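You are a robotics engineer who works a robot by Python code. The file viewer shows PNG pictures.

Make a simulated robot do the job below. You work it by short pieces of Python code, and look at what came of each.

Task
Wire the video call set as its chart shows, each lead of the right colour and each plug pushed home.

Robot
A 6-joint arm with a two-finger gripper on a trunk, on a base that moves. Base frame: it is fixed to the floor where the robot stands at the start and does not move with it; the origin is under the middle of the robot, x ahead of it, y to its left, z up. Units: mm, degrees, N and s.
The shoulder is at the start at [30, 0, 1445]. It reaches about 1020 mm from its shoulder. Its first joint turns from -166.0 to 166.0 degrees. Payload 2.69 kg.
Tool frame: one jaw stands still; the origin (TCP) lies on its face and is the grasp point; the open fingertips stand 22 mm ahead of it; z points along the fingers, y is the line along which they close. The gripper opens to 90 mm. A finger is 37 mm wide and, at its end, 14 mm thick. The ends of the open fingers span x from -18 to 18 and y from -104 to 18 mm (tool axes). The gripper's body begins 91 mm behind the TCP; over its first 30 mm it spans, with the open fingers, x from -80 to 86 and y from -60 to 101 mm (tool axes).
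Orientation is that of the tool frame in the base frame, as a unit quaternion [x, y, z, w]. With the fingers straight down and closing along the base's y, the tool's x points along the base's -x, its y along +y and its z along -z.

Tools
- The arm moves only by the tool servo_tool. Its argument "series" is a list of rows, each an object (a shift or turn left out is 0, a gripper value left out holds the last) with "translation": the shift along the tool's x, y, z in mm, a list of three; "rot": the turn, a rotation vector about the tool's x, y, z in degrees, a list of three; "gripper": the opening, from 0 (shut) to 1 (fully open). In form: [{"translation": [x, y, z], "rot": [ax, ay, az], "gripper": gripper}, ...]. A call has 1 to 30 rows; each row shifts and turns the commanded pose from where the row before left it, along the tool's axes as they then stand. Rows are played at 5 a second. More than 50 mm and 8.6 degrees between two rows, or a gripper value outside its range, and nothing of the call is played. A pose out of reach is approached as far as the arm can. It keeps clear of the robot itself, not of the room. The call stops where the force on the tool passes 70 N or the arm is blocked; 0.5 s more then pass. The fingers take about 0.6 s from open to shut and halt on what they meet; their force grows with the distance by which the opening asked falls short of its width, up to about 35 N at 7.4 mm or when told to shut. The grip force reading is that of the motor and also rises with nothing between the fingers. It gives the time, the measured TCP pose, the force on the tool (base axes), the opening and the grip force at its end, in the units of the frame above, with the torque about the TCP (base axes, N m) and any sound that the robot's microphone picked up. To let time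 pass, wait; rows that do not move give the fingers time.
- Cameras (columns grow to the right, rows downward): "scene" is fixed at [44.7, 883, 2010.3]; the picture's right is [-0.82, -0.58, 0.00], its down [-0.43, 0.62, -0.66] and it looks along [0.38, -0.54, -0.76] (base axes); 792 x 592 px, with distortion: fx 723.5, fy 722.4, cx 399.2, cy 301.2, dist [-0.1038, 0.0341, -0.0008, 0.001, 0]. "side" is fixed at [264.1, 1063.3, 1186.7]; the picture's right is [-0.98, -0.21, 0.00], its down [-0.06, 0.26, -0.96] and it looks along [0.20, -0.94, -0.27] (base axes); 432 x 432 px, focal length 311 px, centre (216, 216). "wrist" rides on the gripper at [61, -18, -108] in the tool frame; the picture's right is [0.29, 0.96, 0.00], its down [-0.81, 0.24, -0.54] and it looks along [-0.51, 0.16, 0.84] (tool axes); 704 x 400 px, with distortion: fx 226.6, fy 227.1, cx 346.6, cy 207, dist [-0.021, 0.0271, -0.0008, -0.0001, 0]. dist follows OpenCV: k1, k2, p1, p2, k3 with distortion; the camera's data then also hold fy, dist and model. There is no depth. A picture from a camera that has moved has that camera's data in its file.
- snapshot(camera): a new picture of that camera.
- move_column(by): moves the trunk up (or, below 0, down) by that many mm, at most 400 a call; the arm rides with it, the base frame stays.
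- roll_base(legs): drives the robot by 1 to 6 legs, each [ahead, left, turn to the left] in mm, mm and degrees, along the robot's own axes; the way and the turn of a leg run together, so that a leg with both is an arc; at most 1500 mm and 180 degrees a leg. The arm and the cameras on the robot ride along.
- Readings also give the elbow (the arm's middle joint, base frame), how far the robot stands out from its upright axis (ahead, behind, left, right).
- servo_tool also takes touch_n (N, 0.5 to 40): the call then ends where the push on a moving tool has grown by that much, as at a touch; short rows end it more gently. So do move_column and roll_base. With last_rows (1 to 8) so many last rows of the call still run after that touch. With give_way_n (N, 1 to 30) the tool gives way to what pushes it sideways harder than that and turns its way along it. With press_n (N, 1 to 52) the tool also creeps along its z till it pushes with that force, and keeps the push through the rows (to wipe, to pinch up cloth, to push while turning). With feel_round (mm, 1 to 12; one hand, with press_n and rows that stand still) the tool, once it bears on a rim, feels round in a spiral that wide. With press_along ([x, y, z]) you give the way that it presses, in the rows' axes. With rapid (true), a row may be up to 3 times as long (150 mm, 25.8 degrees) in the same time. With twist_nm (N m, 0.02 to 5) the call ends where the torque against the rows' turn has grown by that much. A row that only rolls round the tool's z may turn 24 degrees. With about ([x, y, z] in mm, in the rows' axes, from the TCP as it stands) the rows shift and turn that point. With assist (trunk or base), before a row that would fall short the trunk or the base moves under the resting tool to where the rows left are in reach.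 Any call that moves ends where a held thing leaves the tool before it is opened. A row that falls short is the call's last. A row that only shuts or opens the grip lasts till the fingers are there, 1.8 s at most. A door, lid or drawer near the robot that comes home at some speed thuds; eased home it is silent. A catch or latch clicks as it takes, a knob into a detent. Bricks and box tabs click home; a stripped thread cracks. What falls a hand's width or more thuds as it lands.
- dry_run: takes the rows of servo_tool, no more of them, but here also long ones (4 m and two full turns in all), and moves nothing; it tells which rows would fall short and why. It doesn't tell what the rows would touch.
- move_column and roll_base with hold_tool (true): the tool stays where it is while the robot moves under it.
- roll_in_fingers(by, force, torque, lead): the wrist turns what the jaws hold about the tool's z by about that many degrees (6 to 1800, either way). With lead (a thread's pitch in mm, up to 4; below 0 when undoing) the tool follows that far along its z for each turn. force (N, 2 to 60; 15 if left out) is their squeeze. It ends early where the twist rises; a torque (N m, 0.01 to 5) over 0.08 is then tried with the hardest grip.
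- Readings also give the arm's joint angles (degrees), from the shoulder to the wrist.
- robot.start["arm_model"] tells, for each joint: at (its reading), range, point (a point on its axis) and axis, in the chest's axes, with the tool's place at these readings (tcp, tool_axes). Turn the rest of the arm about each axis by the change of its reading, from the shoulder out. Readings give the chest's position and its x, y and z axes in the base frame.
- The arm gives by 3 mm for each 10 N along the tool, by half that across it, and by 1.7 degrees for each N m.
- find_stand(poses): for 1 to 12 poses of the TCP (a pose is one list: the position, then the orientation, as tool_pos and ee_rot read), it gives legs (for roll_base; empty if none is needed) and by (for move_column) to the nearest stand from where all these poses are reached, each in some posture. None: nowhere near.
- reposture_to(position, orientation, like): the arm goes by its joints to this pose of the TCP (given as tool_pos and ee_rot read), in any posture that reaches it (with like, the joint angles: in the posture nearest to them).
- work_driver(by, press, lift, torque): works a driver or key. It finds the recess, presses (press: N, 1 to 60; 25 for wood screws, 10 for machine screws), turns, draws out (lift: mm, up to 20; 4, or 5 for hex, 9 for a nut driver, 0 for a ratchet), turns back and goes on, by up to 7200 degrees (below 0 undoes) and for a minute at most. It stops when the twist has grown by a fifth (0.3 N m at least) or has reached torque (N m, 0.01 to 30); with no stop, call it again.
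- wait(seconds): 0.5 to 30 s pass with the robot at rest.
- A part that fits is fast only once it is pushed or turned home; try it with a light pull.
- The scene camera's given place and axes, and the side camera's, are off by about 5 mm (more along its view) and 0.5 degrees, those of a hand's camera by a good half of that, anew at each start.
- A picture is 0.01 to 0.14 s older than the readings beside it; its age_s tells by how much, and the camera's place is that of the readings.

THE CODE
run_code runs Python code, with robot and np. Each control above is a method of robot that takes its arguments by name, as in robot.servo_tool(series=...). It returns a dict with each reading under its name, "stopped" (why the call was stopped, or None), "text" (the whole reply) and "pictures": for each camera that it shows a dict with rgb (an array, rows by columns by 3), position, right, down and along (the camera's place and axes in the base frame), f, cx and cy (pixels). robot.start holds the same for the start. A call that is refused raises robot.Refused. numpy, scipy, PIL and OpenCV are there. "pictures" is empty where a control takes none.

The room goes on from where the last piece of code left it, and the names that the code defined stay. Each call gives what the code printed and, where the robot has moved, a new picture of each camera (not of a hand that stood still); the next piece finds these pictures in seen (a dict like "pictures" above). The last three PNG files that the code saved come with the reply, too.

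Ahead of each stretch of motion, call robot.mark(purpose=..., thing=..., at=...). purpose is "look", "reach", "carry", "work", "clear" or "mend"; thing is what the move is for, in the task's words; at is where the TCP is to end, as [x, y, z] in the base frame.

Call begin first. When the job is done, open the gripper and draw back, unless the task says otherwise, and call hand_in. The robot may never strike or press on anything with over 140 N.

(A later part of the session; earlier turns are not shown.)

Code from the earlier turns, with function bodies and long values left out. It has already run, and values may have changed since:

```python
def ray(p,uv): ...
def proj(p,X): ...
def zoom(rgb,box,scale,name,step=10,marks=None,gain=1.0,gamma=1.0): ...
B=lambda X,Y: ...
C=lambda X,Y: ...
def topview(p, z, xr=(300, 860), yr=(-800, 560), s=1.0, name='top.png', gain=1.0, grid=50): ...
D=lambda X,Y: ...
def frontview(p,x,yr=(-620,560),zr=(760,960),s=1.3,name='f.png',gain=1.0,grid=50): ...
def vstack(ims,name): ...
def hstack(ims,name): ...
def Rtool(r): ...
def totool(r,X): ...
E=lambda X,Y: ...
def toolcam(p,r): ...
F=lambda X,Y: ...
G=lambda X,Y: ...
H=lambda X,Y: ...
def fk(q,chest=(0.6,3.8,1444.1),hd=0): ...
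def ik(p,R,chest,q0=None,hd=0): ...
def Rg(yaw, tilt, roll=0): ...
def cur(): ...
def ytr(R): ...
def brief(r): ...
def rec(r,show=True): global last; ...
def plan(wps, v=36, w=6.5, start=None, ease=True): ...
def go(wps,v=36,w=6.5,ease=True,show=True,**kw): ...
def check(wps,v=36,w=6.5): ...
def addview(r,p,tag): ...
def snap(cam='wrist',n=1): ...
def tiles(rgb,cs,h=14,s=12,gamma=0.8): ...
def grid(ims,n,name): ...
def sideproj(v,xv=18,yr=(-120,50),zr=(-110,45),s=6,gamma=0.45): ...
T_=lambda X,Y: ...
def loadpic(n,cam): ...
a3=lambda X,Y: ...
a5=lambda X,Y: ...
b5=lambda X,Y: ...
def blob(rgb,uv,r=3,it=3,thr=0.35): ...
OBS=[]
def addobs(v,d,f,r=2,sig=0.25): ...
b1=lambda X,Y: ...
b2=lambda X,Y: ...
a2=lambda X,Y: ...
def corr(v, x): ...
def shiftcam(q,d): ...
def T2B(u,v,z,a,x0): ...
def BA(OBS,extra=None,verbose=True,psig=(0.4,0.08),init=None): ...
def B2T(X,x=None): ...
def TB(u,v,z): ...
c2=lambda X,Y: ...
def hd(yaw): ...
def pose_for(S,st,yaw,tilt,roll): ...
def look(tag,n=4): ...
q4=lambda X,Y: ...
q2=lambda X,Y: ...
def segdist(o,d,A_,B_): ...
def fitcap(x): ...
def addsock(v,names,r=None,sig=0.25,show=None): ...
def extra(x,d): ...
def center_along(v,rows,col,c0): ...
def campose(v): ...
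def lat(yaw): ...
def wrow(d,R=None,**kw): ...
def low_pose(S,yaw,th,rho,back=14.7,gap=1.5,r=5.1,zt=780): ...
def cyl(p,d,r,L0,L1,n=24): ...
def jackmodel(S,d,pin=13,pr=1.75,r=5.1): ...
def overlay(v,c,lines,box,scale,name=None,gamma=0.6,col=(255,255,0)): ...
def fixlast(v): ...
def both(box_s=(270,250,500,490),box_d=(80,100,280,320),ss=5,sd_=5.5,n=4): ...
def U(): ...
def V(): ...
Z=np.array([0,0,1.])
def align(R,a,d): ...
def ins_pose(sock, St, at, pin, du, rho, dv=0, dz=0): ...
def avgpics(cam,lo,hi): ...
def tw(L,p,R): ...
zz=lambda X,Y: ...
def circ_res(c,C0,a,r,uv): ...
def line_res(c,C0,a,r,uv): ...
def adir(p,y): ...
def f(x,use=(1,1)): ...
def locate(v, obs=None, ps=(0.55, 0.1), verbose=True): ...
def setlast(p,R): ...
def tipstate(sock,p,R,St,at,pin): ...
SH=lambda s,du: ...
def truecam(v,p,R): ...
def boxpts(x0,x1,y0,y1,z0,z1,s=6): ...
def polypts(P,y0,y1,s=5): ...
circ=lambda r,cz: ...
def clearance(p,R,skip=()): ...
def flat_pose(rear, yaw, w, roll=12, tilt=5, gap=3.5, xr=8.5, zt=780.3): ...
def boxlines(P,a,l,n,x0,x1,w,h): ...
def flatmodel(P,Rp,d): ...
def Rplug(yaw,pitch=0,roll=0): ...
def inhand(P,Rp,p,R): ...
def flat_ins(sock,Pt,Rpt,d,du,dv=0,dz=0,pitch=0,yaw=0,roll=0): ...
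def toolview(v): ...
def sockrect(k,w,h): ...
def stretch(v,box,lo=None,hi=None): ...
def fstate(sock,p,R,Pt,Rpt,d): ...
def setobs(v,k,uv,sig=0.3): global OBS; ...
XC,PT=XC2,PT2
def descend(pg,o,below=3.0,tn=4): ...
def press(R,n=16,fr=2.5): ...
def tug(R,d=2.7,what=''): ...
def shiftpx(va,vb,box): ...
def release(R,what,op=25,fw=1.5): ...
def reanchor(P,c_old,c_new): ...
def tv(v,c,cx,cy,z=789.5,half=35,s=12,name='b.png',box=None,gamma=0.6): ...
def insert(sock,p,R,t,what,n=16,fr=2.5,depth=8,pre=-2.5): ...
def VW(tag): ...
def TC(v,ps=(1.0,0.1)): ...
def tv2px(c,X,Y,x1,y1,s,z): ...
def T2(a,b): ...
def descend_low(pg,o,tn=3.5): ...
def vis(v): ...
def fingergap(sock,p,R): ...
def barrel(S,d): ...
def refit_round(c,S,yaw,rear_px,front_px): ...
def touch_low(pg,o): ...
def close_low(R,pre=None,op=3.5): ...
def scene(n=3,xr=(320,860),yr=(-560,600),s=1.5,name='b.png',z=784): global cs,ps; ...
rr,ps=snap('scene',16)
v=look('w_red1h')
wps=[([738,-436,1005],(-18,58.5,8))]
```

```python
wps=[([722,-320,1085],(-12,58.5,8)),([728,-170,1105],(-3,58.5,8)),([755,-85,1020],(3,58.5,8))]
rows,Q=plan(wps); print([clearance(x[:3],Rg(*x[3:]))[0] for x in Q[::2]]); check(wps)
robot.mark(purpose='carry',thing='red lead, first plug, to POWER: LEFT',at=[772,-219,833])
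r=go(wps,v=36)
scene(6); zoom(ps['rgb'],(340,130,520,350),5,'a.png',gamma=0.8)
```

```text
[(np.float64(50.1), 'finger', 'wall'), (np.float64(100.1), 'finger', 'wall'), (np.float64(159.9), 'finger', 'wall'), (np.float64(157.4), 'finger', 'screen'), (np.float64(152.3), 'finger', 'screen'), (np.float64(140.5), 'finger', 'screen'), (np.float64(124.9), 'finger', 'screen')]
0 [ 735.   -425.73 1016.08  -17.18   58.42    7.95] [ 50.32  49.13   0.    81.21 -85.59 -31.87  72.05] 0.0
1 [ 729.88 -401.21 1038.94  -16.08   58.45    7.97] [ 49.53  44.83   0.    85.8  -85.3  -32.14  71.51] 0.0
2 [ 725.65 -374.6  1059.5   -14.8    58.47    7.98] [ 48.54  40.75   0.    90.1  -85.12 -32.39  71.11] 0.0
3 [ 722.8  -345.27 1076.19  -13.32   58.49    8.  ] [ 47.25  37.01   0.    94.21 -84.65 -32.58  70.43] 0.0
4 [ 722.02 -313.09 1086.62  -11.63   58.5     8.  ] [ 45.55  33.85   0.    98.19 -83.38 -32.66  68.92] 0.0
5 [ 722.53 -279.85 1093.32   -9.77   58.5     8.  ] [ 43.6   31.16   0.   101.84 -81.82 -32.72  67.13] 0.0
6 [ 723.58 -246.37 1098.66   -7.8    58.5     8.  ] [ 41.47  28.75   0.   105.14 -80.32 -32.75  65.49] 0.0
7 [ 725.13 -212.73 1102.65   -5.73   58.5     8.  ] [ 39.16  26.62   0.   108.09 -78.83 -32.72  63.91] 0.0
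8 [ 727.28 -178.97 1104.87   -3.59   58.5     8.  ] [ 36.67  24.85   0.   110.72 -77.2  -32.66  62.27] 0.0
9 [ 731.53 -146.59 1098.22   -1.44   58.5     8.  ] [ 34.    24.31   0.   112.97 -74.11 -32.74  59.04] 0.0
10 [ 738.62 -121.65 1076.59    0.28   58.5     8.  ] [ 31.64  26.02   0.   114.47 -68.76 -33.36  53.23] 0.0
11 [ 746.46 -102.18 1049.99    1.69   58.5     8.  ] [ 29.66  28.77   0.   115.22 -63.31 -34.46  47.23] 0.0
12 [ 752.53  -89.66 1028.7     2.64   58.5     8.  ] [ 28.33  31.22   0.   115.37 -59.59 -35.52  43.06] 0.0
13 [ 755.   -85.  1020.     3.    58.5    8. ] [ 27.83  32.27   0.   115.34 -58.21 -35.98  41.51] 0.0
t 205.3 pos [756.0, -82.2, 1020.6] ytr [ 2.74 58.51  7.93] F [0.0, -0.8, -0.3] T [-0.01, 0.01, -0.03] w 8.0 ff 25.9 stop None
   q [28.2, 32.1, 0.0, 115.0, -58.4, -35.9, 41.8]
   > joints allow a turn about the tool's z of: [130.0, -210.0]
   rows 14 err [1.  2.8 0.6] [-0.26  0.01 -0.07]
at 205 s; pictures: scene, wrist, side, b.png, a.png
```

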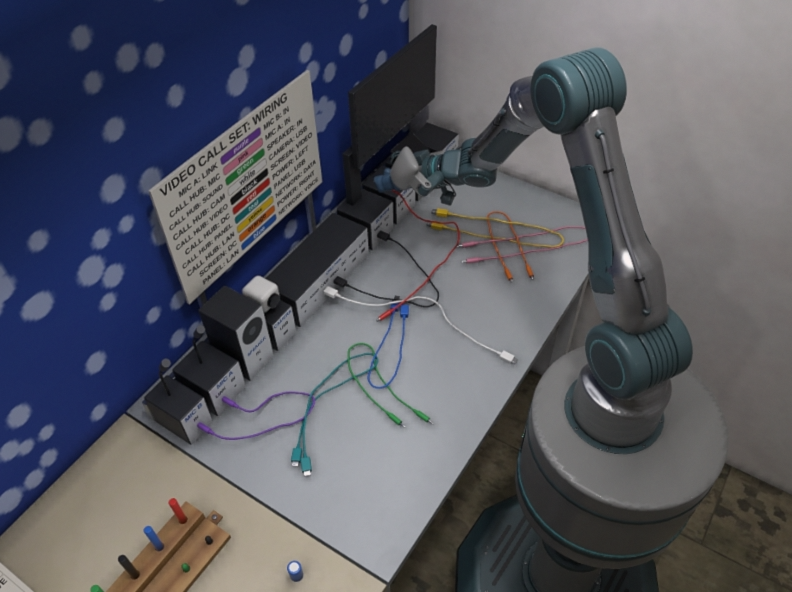

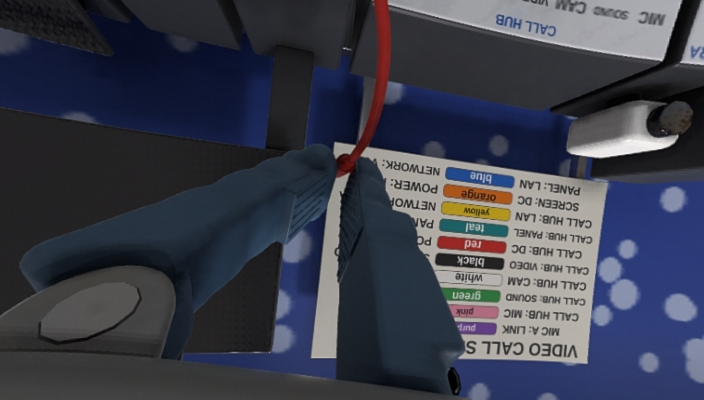

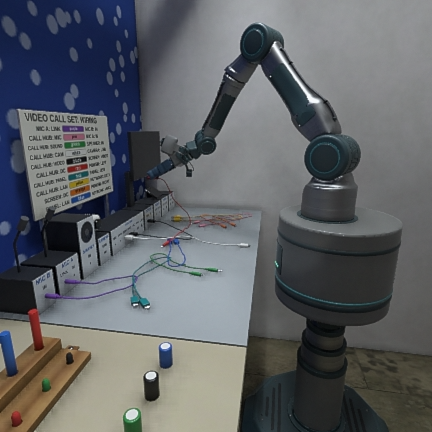

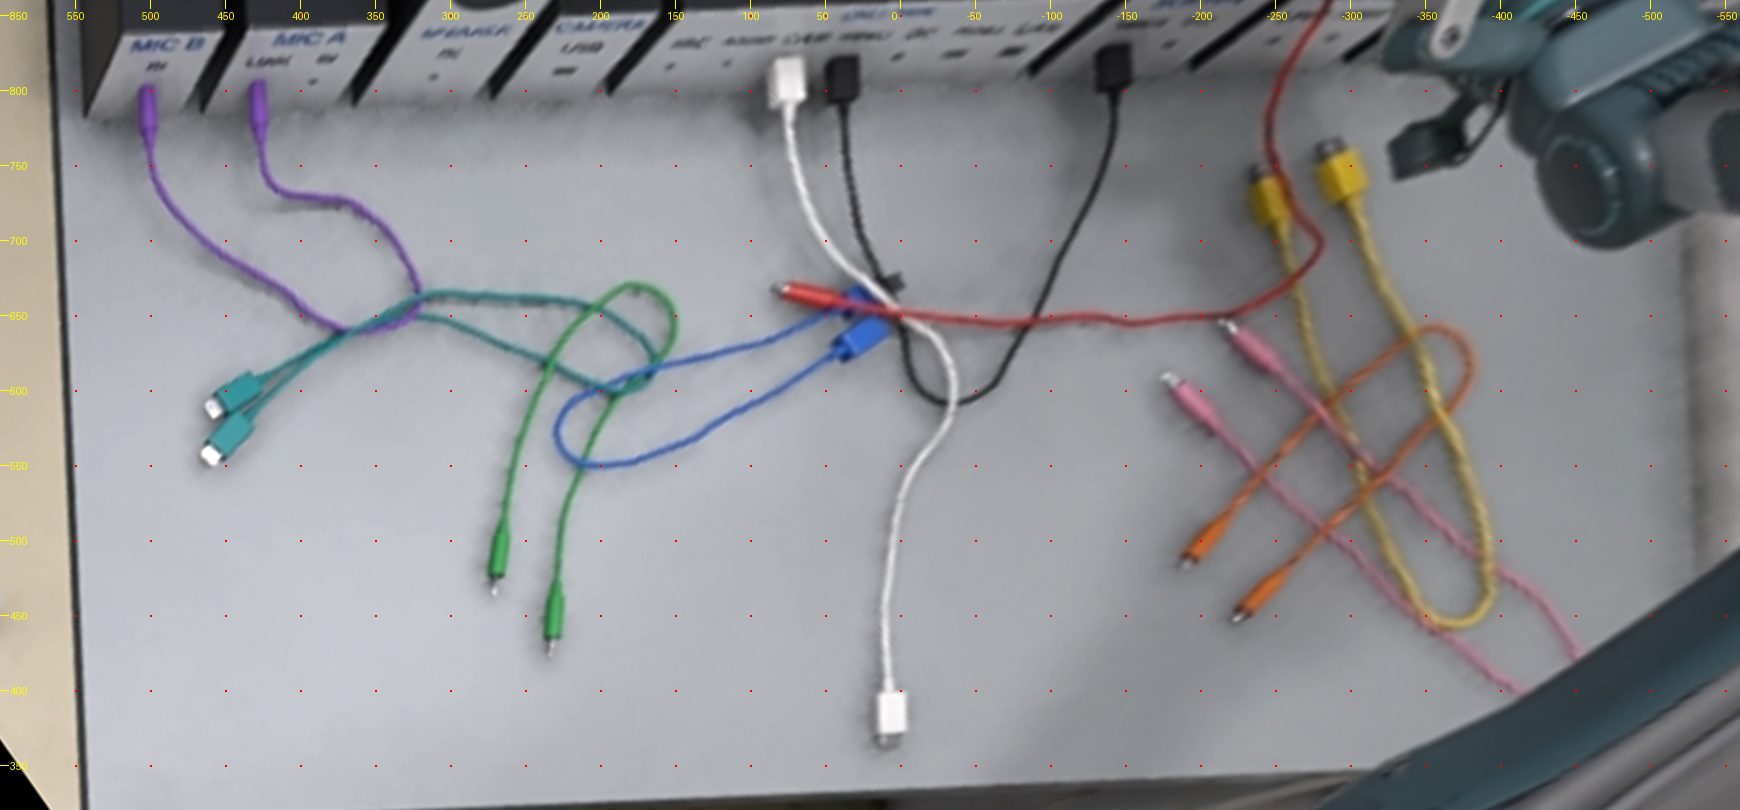

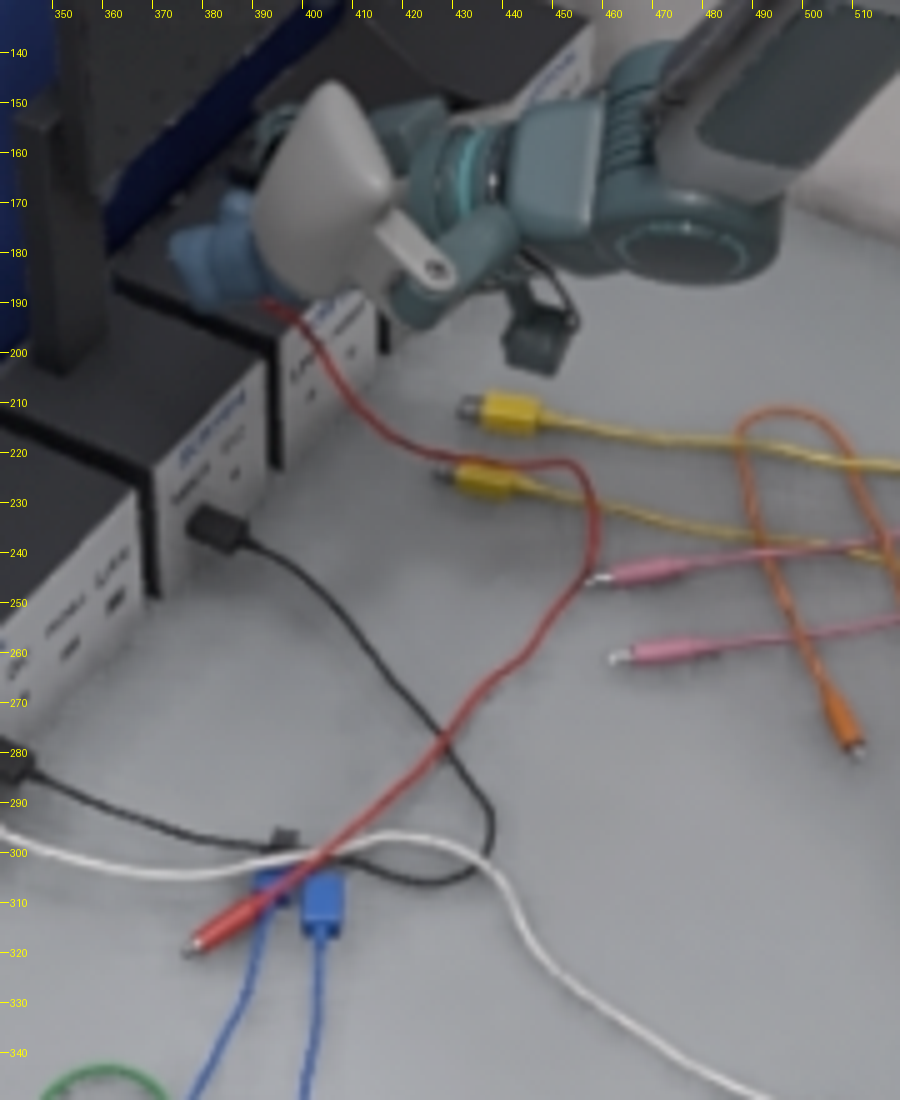

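```python
v=look('w_red1i',6); c=toolview(v)
Sr=np.array([16.4,-5.9,7.3])
def Sfromrear(uv,depth_ref):
    rr_=ray(c,uv); d=(depth_ref-c['position'])@c['along']; return c['position']+rr_*d/(rr_@c['along'])
Sr2=Sfromrear((345.6,162.5),Sr); print(Sr2)
ims=[]
for tg in ('w_red1e','w_red1g','w_red1i'):
    at=adir(55.5,-3); St=Sr2+28*at
    ims.append(overlay(VW(tg),c,jackmodel(St,at,8,2.75,5.3),(326,146,364,186),15,gamma=0.5))
hstack(ims,'a.png')
ims=[overlay(VW(tg),c,[],(326,146,364,186),15,gamma=0.5) for tg in ('w_red1e','w_red1g','w_red1i')]; hstack(ims,'b.png')
```

```text
[16.27 -6.3   7.3 ]
at 205 s; pictures: a.png, b.png
```

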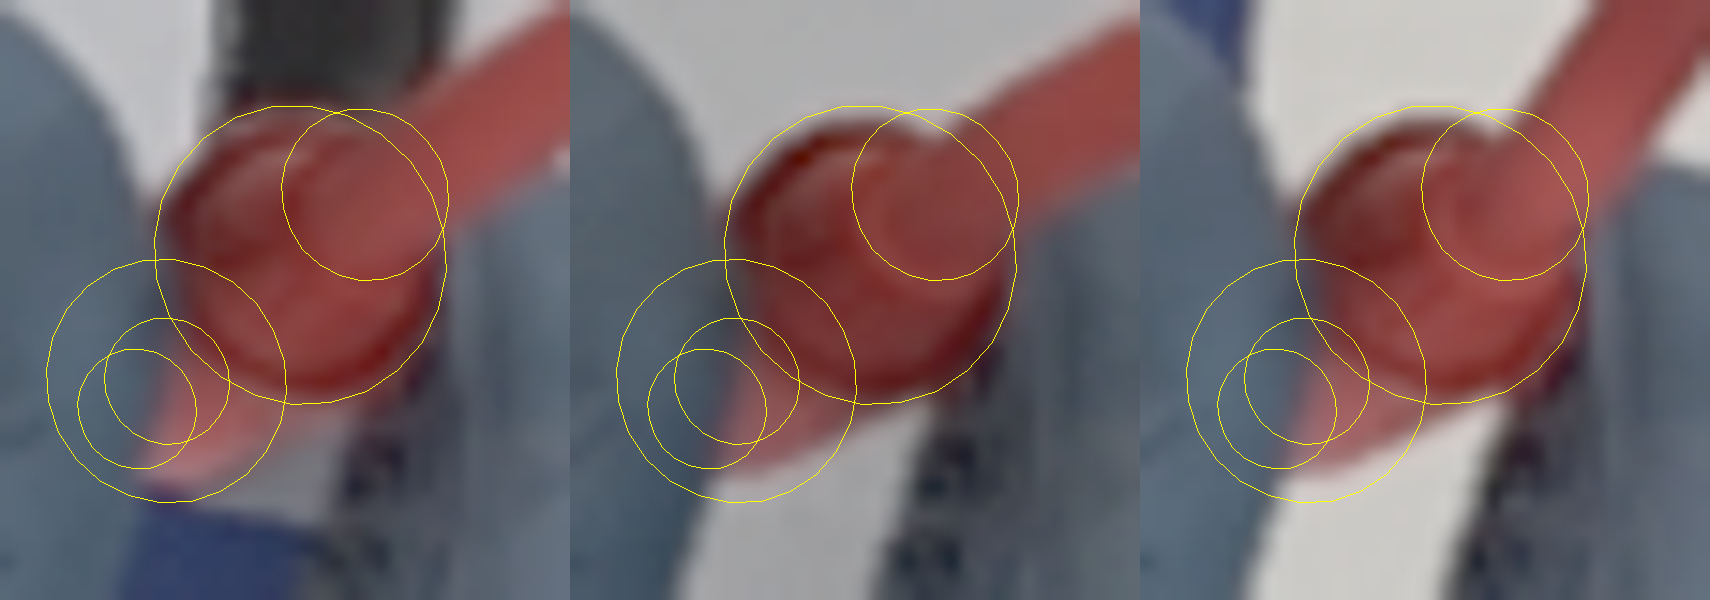

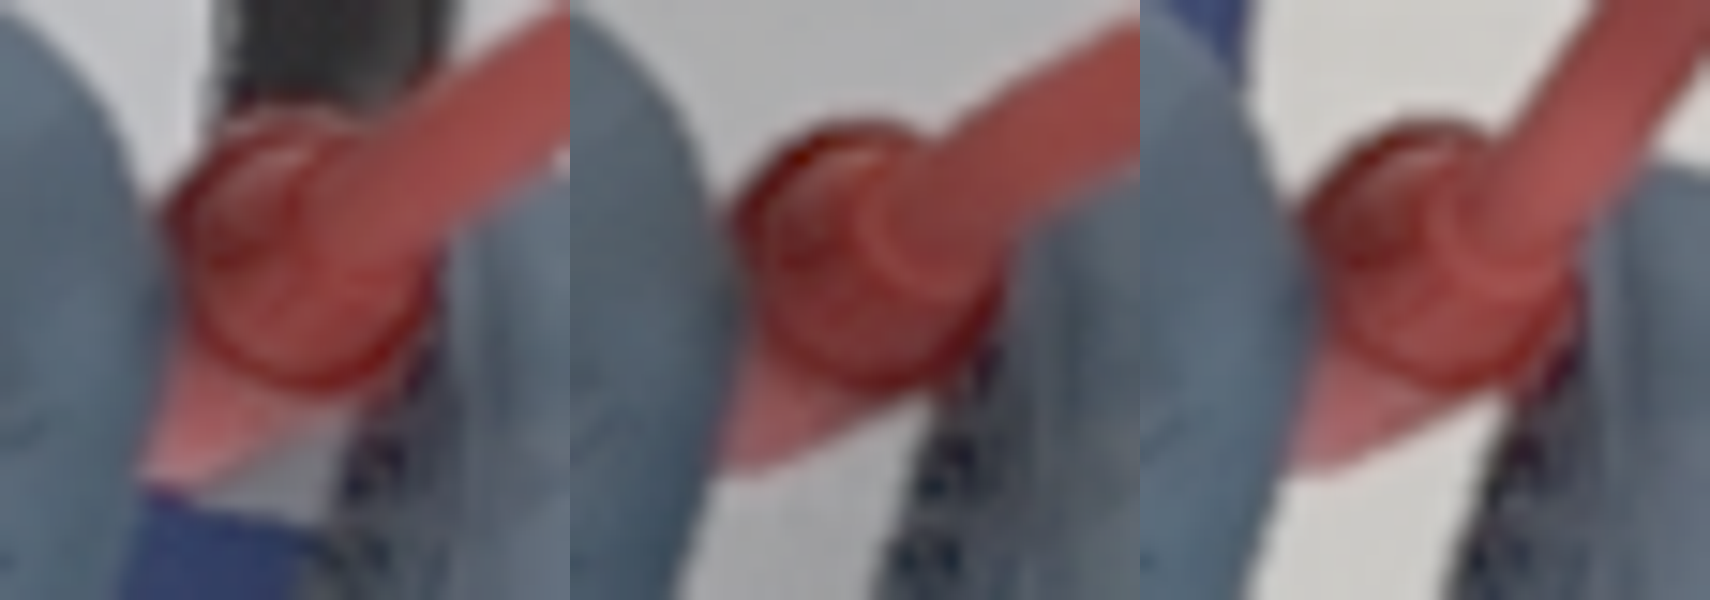

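```python
at=adir(56.6,-4); St=Sr2+28*at
pi_,oi=ins_pose('pL',St,at,8,-8,8); print(pi_,oi,clearance(pi_,Rg(*oi)))
wps=[([764,-62,945],(4,58,8)),([762,-120,878],(5,57.5,8)),(pi_+[-8,14,8],oi),(pi_,oi)]
rows,Q=plan(wps,v=30); print([clearance(x[:3],Rg(*x[3:]))[0] for x in Q[::2]])
robot.mark(purpose='carry',thing='red lead, first plug, to POWER: LEFT',at=pi_.tolist())
r=go(wps,v=30)
v=look('w_pL1'); print(vis(v)); addsock(v,['pR','sDC','pUSB','hLAN'])
p,R=locate(v,ps=(1.0,0.1)); print(tipstate('pL',p,R,St,at,8), fingergap('pL',p,R))
tc=truecam(v,p,R)
overlay(v,tc,jackmodel(p+R@St,R@at,8,2.75,5.1)+sockrect('pL',6,6)+sockrect('pR',6,6)+sockrect('sDC',6,6),(250,130,470,220),7,'a.png')
scene(4)
```

```text
[ 771.73 -218.36  832.9 ] [ 6.49 57.16  7.98] [(np.float64(40.7), 'cam', 'table'), (np.float64(44.7), 'finger', 'table'), (np.float64(51.9), 'finger', 'boxes')]
[(np.float64(118.8), 'finger', 'screen'), (np.float64(111.1), 'finger', 'screen'), (np.float64(82.7), 'finger', 'boxes'), (np.float64(66.7), 'finger', 'boxes'), (np.float64(60.2), 'finger', 'boxes'), (np.float64(44.1), 'cam', 'table')]
t 208.1 pos [773.6, -220.9, 832.4] ytr [ 6.27 57.44  8.09] F [0.2, 0.2, -0.3] T [-0.03, -0.01, -0.03] w 8.0 ff 26.0 stop None
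   q [40.1, 61.8, 0.0, 90.0, -71.9, -44.0, 41.5]
   > joints allow a turn about the tool's z of: [130.0, -210.0]
   rows 12 err [ 1.87 -2.54 -0.5 ] [-0.22  0.27  0.11]
{'hSND': [679, 220], 'hCAM': [648, 216], 'hVID': [617, 212], 'hDC': [587, 209], 'hPAN': [555, 205], 'hLAN': [523, 200], 'sVID': [460, 192], 'sDC': [420, 186], 'pL': [335, 174], 'pR': [282, 167], 'pUSB': [166, 150], 'pLAN': [86, 139]}
pR [281.53 166.73] [-5.41  5.11]
sDC [419.85 185.97] [ 1.62 -0.21]
pUSB [165.56 150.48] [ 1.7  -0.34]
hLAN [523.14 200.27] [2.46 0.  ]
locate d [ 0.66 -0.67  0.22 -0.02 -0.01 -0.12] res [ 0.8  0.2 -0.3  0.  -1.  -0.3] p [ 774.2  -221.24  832.33] [ 6.44 57.27  8.12]
(array([-5.63, -2.97, -0.52]), array([-0.07,  0.1 ])) 12.127500378931138
at 209 s; pictures: scene, wrist, side, a.png, b.png
```

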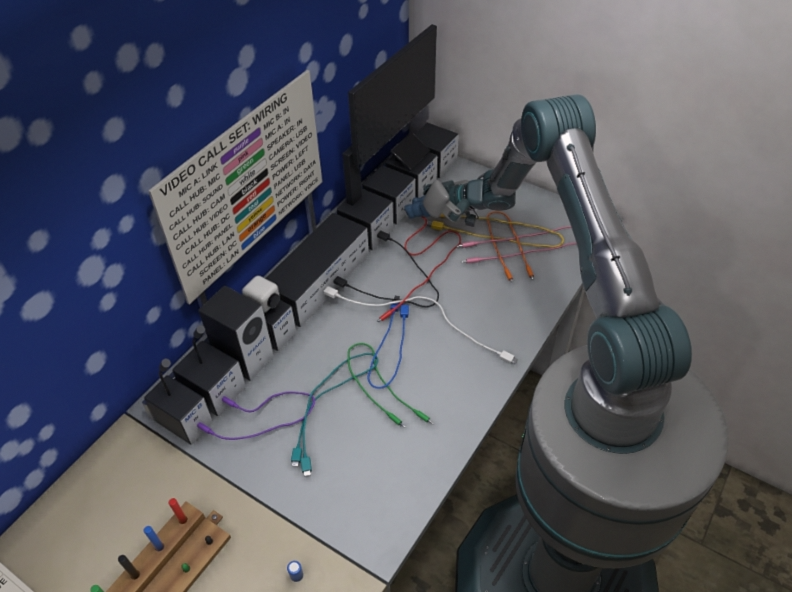

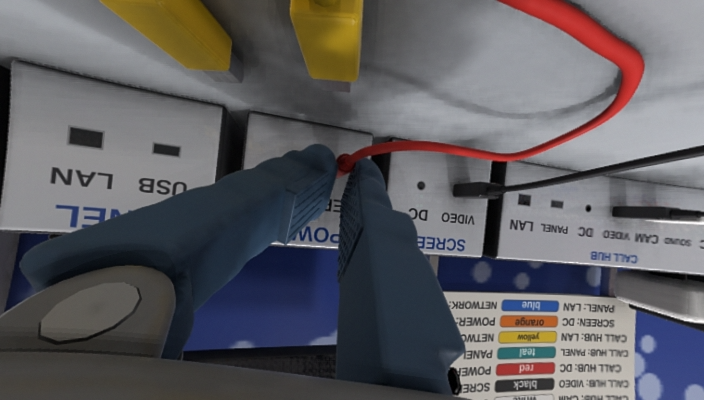

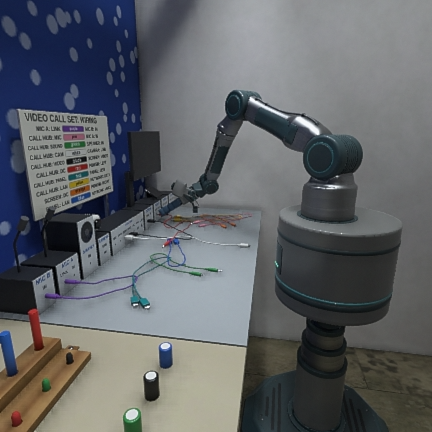

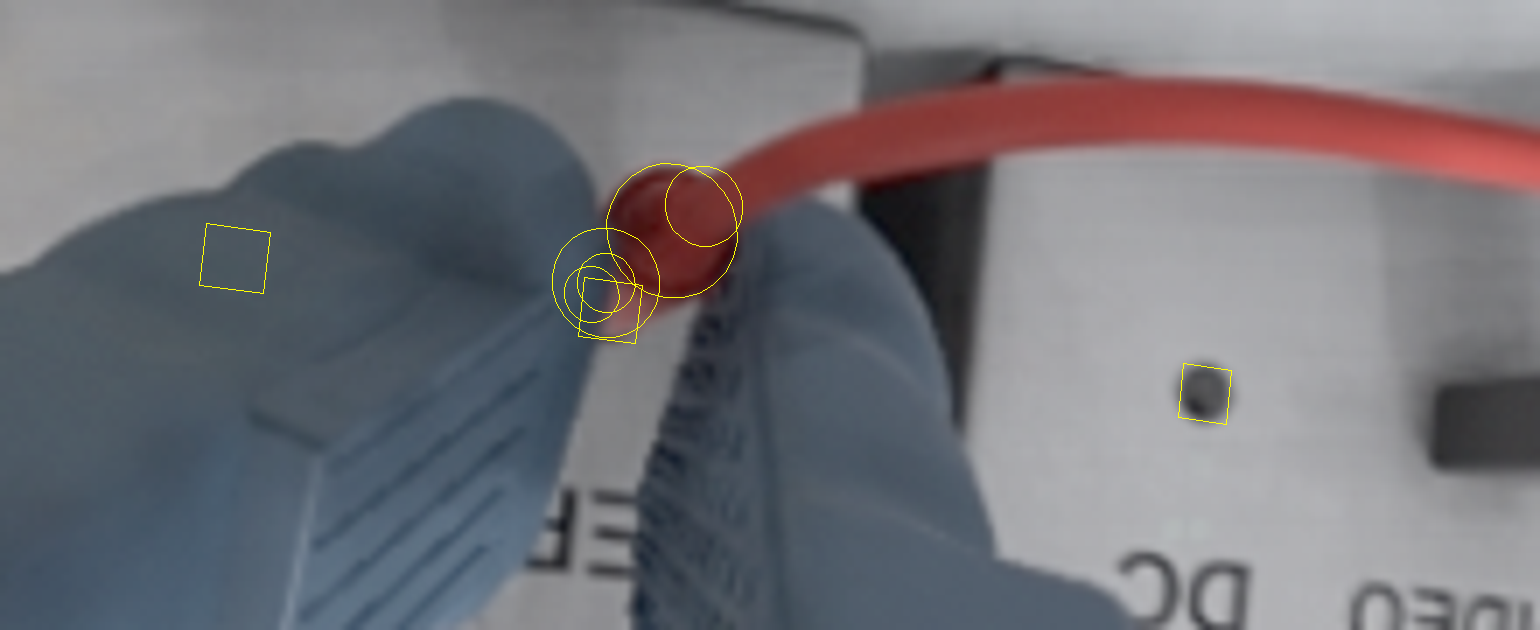

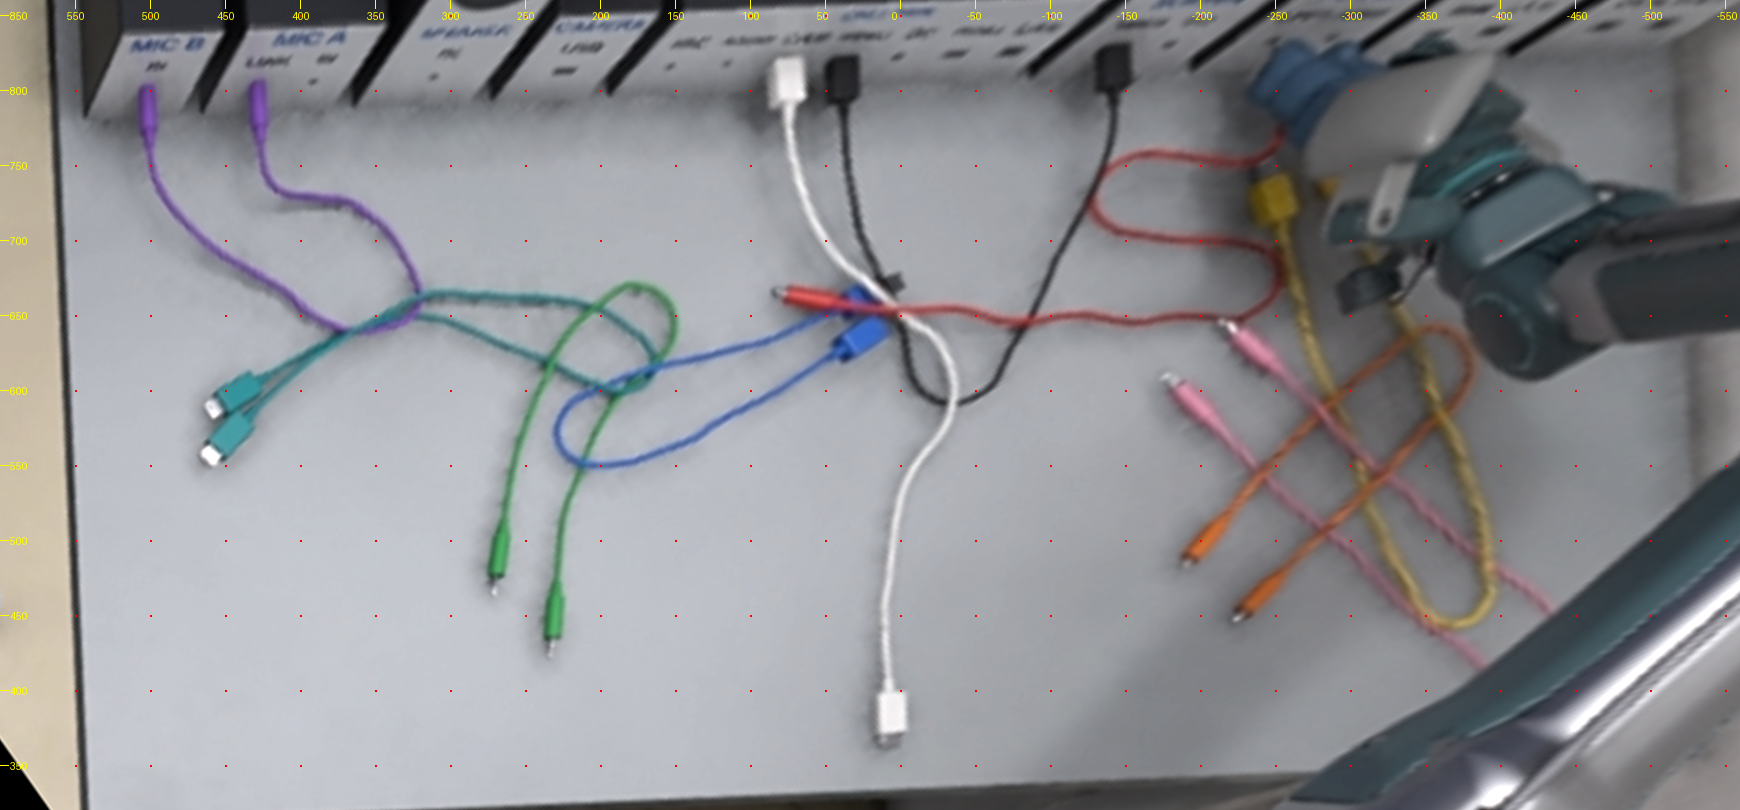

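```python
for tg,ks,tests in (('w_red1e',['sDC','hDC','hPAN','hLAN'],['pL','pR']),('w_red1f',['sDC','pUSB','pLAN','hLAN'],['pR','DATA','VOICE']),('w_red1g',['sDC','pLAN','DATA','VOICE'],['pL','pR'])):
    w=VW(tg); print('--',tg)
    if not [o for o in OBS if o[0] is w]: addsock(w,ks)
    p_,R_=locate(w,ps=(1.0,0.15)); t_=truecam(w,p_,R_)
    for k in tests:
        uv=proj(t_,PT[k]); b=blob(w['rgb'],uv,np.array([8,8]) if k in('pL','pR') else np.array([13,11]),thr=0.3)
        rr_=ray(t_,b); X=t_['position']+rr_*((PT[k]-t_['position'])@U())/(rr_@U()); print(k,(b-uv).round(2),'dv,dz',round((X-PT[k])@V(),2),round((X-PT[k])[2],2))
```

```text
-- w_red1e
sDC [272.46  98.14] [ 0.5  -1.53]
hDC [446.98 131.54] [ 1.47 -0.88]
hPAN [414.54 125.29] [-0.98 -2.02]
hLAN [380.51 118.74] [ 1.08 -1.09]
locate d [ 0.04 -0.01  1.   -0.   -0.09 -0.06] res [-0.2  0.1 -3.6 -1.6  6.3  2.9 -2.6 -1.2] p [714.09 -97.1  899.11] [ 4.84 58.46  8.06]
pL [-0.87 -0.26] dv,dz -0.64 -0.07
pR [-1.44 -0.6 ] dv,dz -0.91 -0.2
-- w_red1f
sDC [495.23 140.76] [-1.14  0.16]
pUSB [274.51 118.28] [-1.82  0.36]
pLAN [229.57 113.7 ] [-2.55  0.37]
hLAN [644.88 152.29] [-1.19 -0.07]
locate d [ 0.8   0.8  -0.55  0.1   0.02  0.1 ] res [ 0.  -0.  -0.7 -0.1  1.  -0.1  0.   0.2] p [ 760.8  -260.36  871.72] [-8.15 58.31  8.  ]
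pR [-0.19  0.06] dv,dz -0.14 0.06
DATA [ 0.21 -0.02] dv,dz 0.16 -0.03
VOICE [-0.56 -0.06] dv,dz -0.4 0.02
-- w_red1g
sDC [620.83 160.46] [ 0.84 -0.97]
pLAN [324.48 138.08] [-1.46  1.36]
DATA [239.39 131.15] [-0.17 -0.67]
VOICE [199.42 127.77] [-1.01 -0.62]
locate d [ 0.51  1.2  -0.29 -0.05  0.01 -0.16] res [-0.7  2.8  2.5 -5.7 -2.8  3.   0.7  2.4] p [ 761.14 -333.9   861.08] [-12.54  58.87   8.01]
pL [ 0.58 -1.05] dv,dz 0.3 -0.8
pR [ 0.87 -1.04] dv,dz 0.54 -0.83
at 209 s; pictures: none, as the robot has not moved
```

```python
t,a=tipstate('pL',p,R,St,at,8); setlast(p,R)
robot.mark(purpose='work',thing='push red plug into POWER: LEFT',at=(p+(8-t[0])*U()-t[1]*V()).tolist())
r=rec(robot.servo_tool(series=[wrow((-3-t[0])*U()-(t[1]+0.1)*V()-t[2]*Z,R)]))
def st_round(sock,ks,pin,tag):
    global v,p,R,tc,t
    v=look(tag); addsock(v,ks); p,R=locate(v,ps=(1.0,0.1)); t,a=tipstate(sock,p,R,St,at,pin)
    print('tip',t,a,'fingergap',fingergap(sock,p,R)); tc=truecam(v,p,R); setlast(p,R)
    overlay(v,tc,jackmodel(p+R@St,R@at,pin,2.75 if pin<10 else 1.75,5.1)+sockrect(sock,6,6),(315,140,375,200),14,'a.png')
st_round('pL',['sDC','pUSB','pLAN','hLAN'],8,'w_pL2')
```

```text
t 209.3 pos [775.6, -218.7, 832.5] ytr [ 6.51 57.2   8.1 ] F [-0.3, 0.6, -0.7] T [-0.01, -0.04, -0.02] w 8.0 ff 25.8 stop None
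   q [39.9, 61.8, 0.0, 89.8, -72.4, -44.0, 41.8]
   > joints allow a turn about the tool's z of: [130.0, -210.0]
sDC [419.55 187.76] [-0.14 -2.89]
pUSB [162.   152.14] [-2.93 -3.96]
pLAN [ 80.99 140.15] [-6.02 -4.86]
hLAN [523.93 202.07] [ 0.18 -2.44]
locate d [ 0.28  0.54  1.9   0.03 -0.05 -0.  ] res [ 0.1  0.4 -0.2 -0.1] p [ 775.19 -218.62  832.51] [ 6.5  57.37  8.11]
tip [-4.49 -0.37 -0.29] [-0.02  0.19] fingergap 11.027747135298227
at 209 s; pictures: scene, wrist, side, a.png
```

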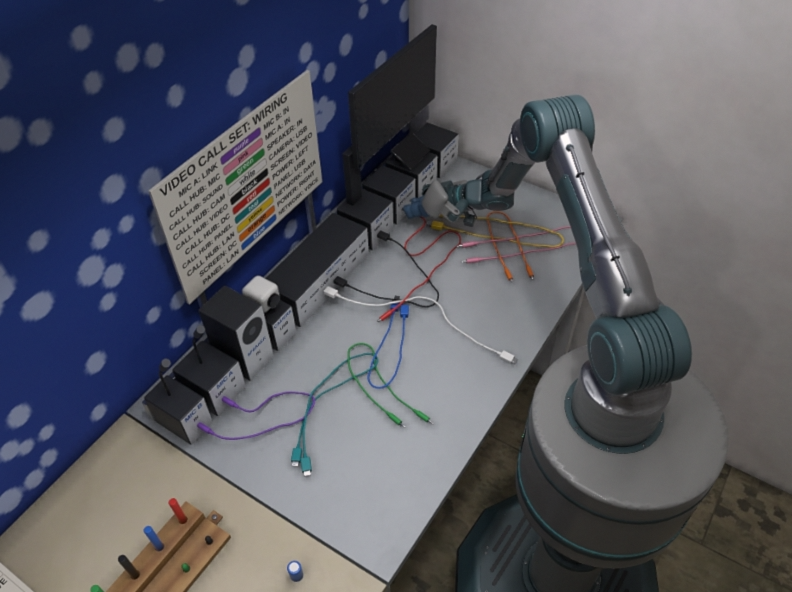

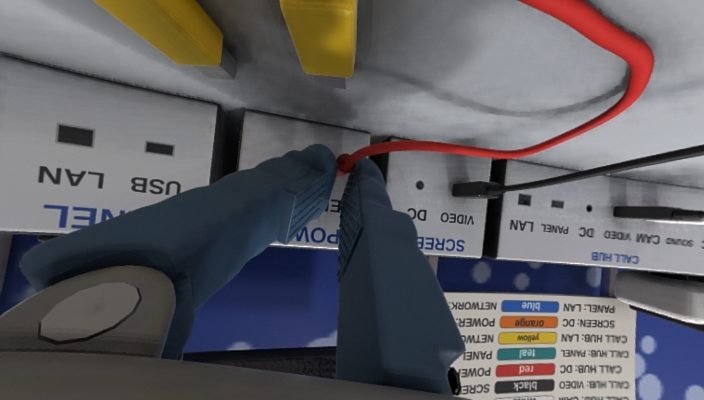

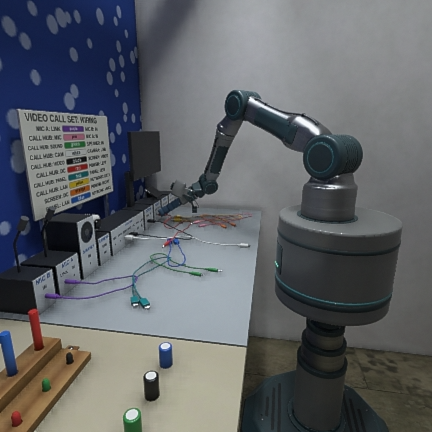

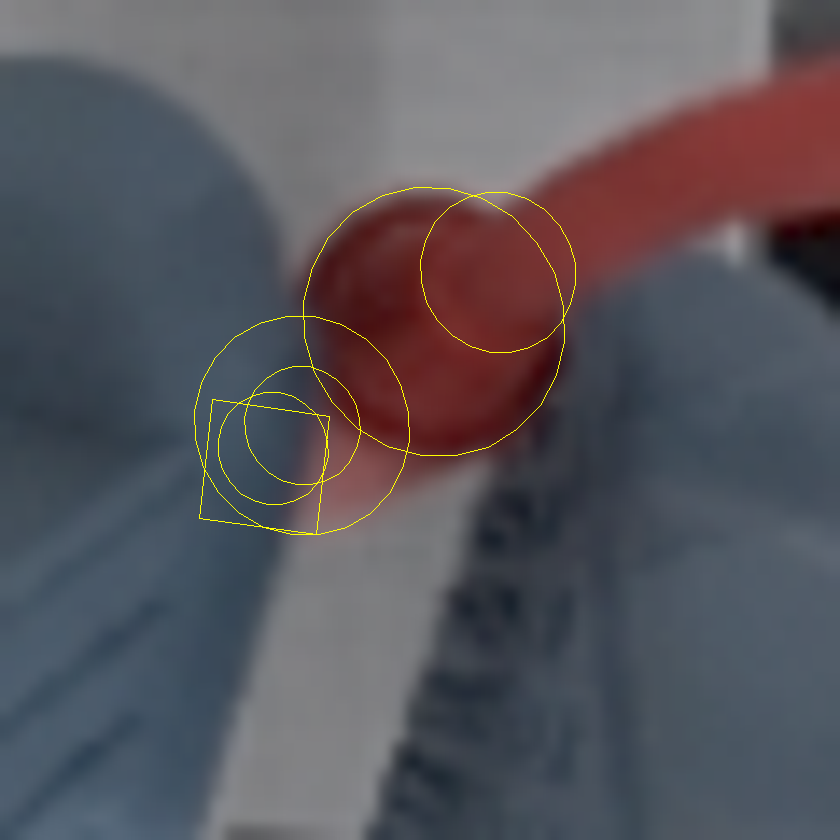

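```python
rows=[wrow(1.5*U()+0.3*V()+0.3*Z,R)]+[wrow(1.7*U(),R)]*7
r=rec(robot.servo_tool(series=rows,touch_n=8))
st_round('pL',['sDC','pUSB','pLAN','hLAN'],8,'w_pL3')
```

```text
t 211.3 pos [781.3, -218.3, 832.1] ytr [ 6.67 57.21  8.14] F [0.7, -0.7, -0.5] T [0.01, 0.01, -0.01] w 7.8 ff 24.3 stop stopped in row 7: the force on the tool changed by as much as was asked; the commanded pose now lies on the row's line, as far along as the tool got
   q [39.5, 62.1, 0.0, 88.8, -72.6, -43.6, 42.6]
   > joints allow a turn about the tool's z of: [130.0, -210.0]
   > stopped in row 7: the force on the tool changed by as much as was asked; the commanded pose now lies on the row's line, as far along as the tool got
sDC [422.97 184.31] [ 0.82 -0.4 ]
pUSB [153.01 145.53] [-0.35 -0.32]
pLAN [ 64.59 131.68] [-2.47 -0.78]
hLAN [530.42 199.56] [ 0.99 -0.2 ]
locate d [ 0.93 -0.29  0.1   0.04 -0.    0.06] res [-0.1  0.5 -1.3 -0.5  1.3  0.2  0.2 -0.2] p [ 782.25 -217.86  832.71] [ 6.63 57.28  8.11]
tip [ 2.58  0.17 -0.14] [0.12 0.1 ] fingergap 3.9449849466914633
at 211 s; pictures: scene, wrist, side, a.png
```

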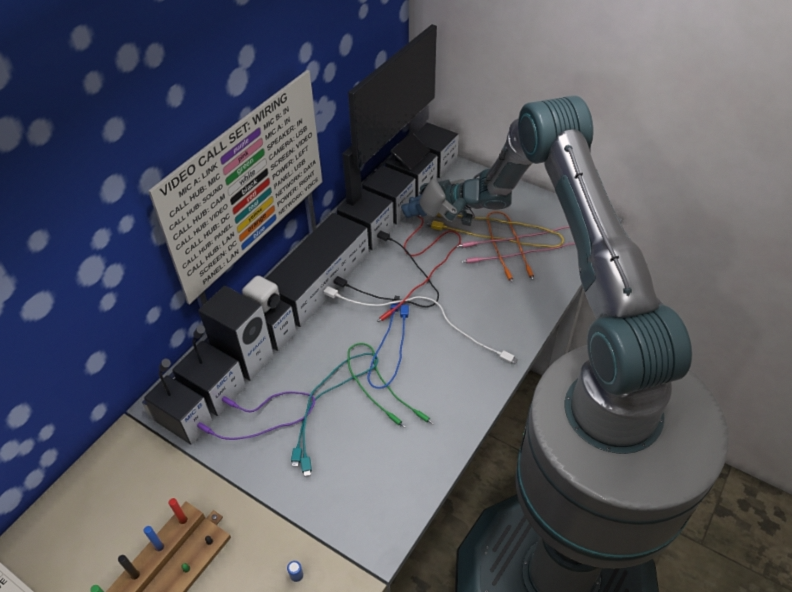

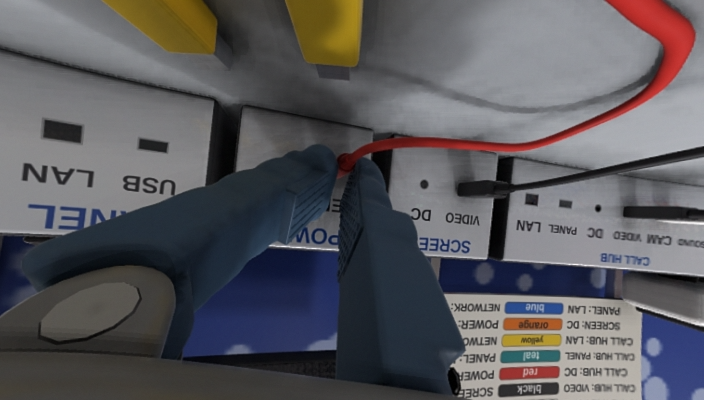

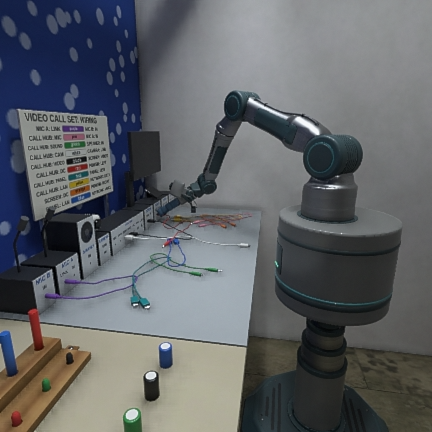

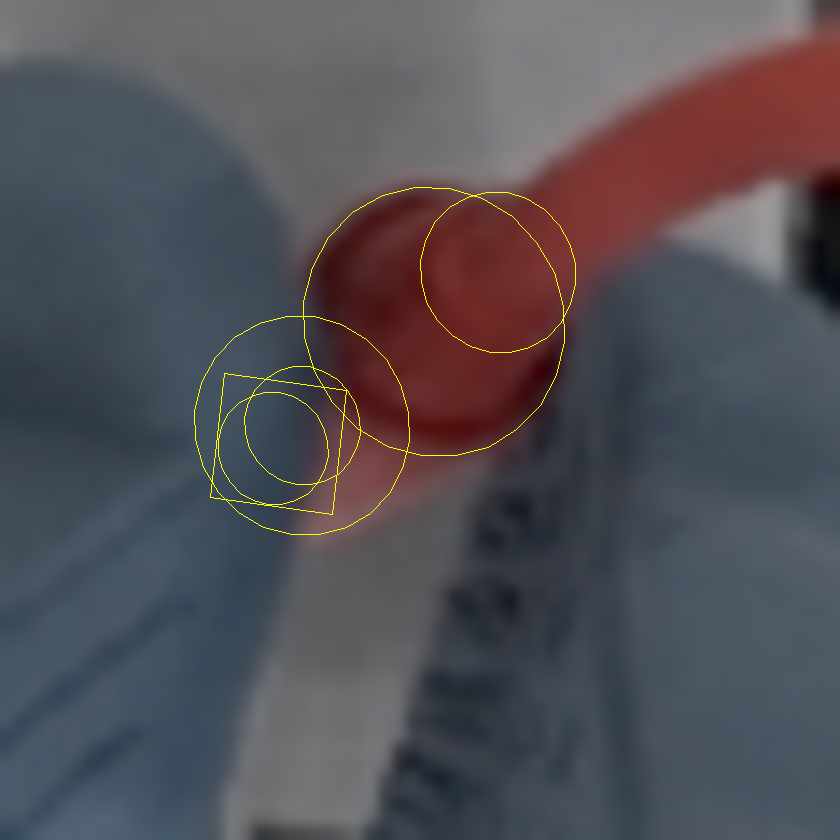

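```python
r0=robot.servo_tool(series=[wrow(1.4*V(),R),{},{},{}]); rec(r0); print(r0['mean force'])
st_round('pL',['sDC','pUSB','pLAN','hLAN'],8,'w_pL4')
ims=[overlay(VW(tg),c,[],(326,146,364,186),15,gamma=0.5) for tg in ('w_pL2','w_pL3','w_pL4')]; hstack(ims,'b.png')
```

```text
t 212.2 pos [781.4, -216.1, 833.1] ytr [ 6.63 57.46  8.03] F [2.4, -0.7, 0.1] T [0.03, -0.04, 0.02] w 7.3 ff 23.9 stop None
   q [39.4, 61.9, 0.0, 89.2, -72.1, -43.7, 42.2]
   > mean force: [1.99, -0.77, 0.49]
   > joints allow a turn about the tool's z of: [130.0, -210.0]
[1.99, -0.77, 0.49]
sDC [420.33 182.09] [1.6  0.91]
pUSB [149.31 142.9 ] [0.05 0.9 ]
pLAN [ 59.82 128.68] [-2.01  0.5 ]
hLAN [528.13 197.49] [1.79 1.03]
locate d [ 1.34 -0.72 -0.67 -0.02  0.01  0.05] res [-0.2  0.2 -1.1 -0.4  1.1  0.3  0.2 -0.3] p [ 782.08 -216.23  833.17] [ 6.62 57.38  8.11]
tip [2.51 1.8  0.38] [0.1  0.21] fingergap 4.046168820147715
at 212 s; pictures: scene, wrist, side, a.png, b.png
```

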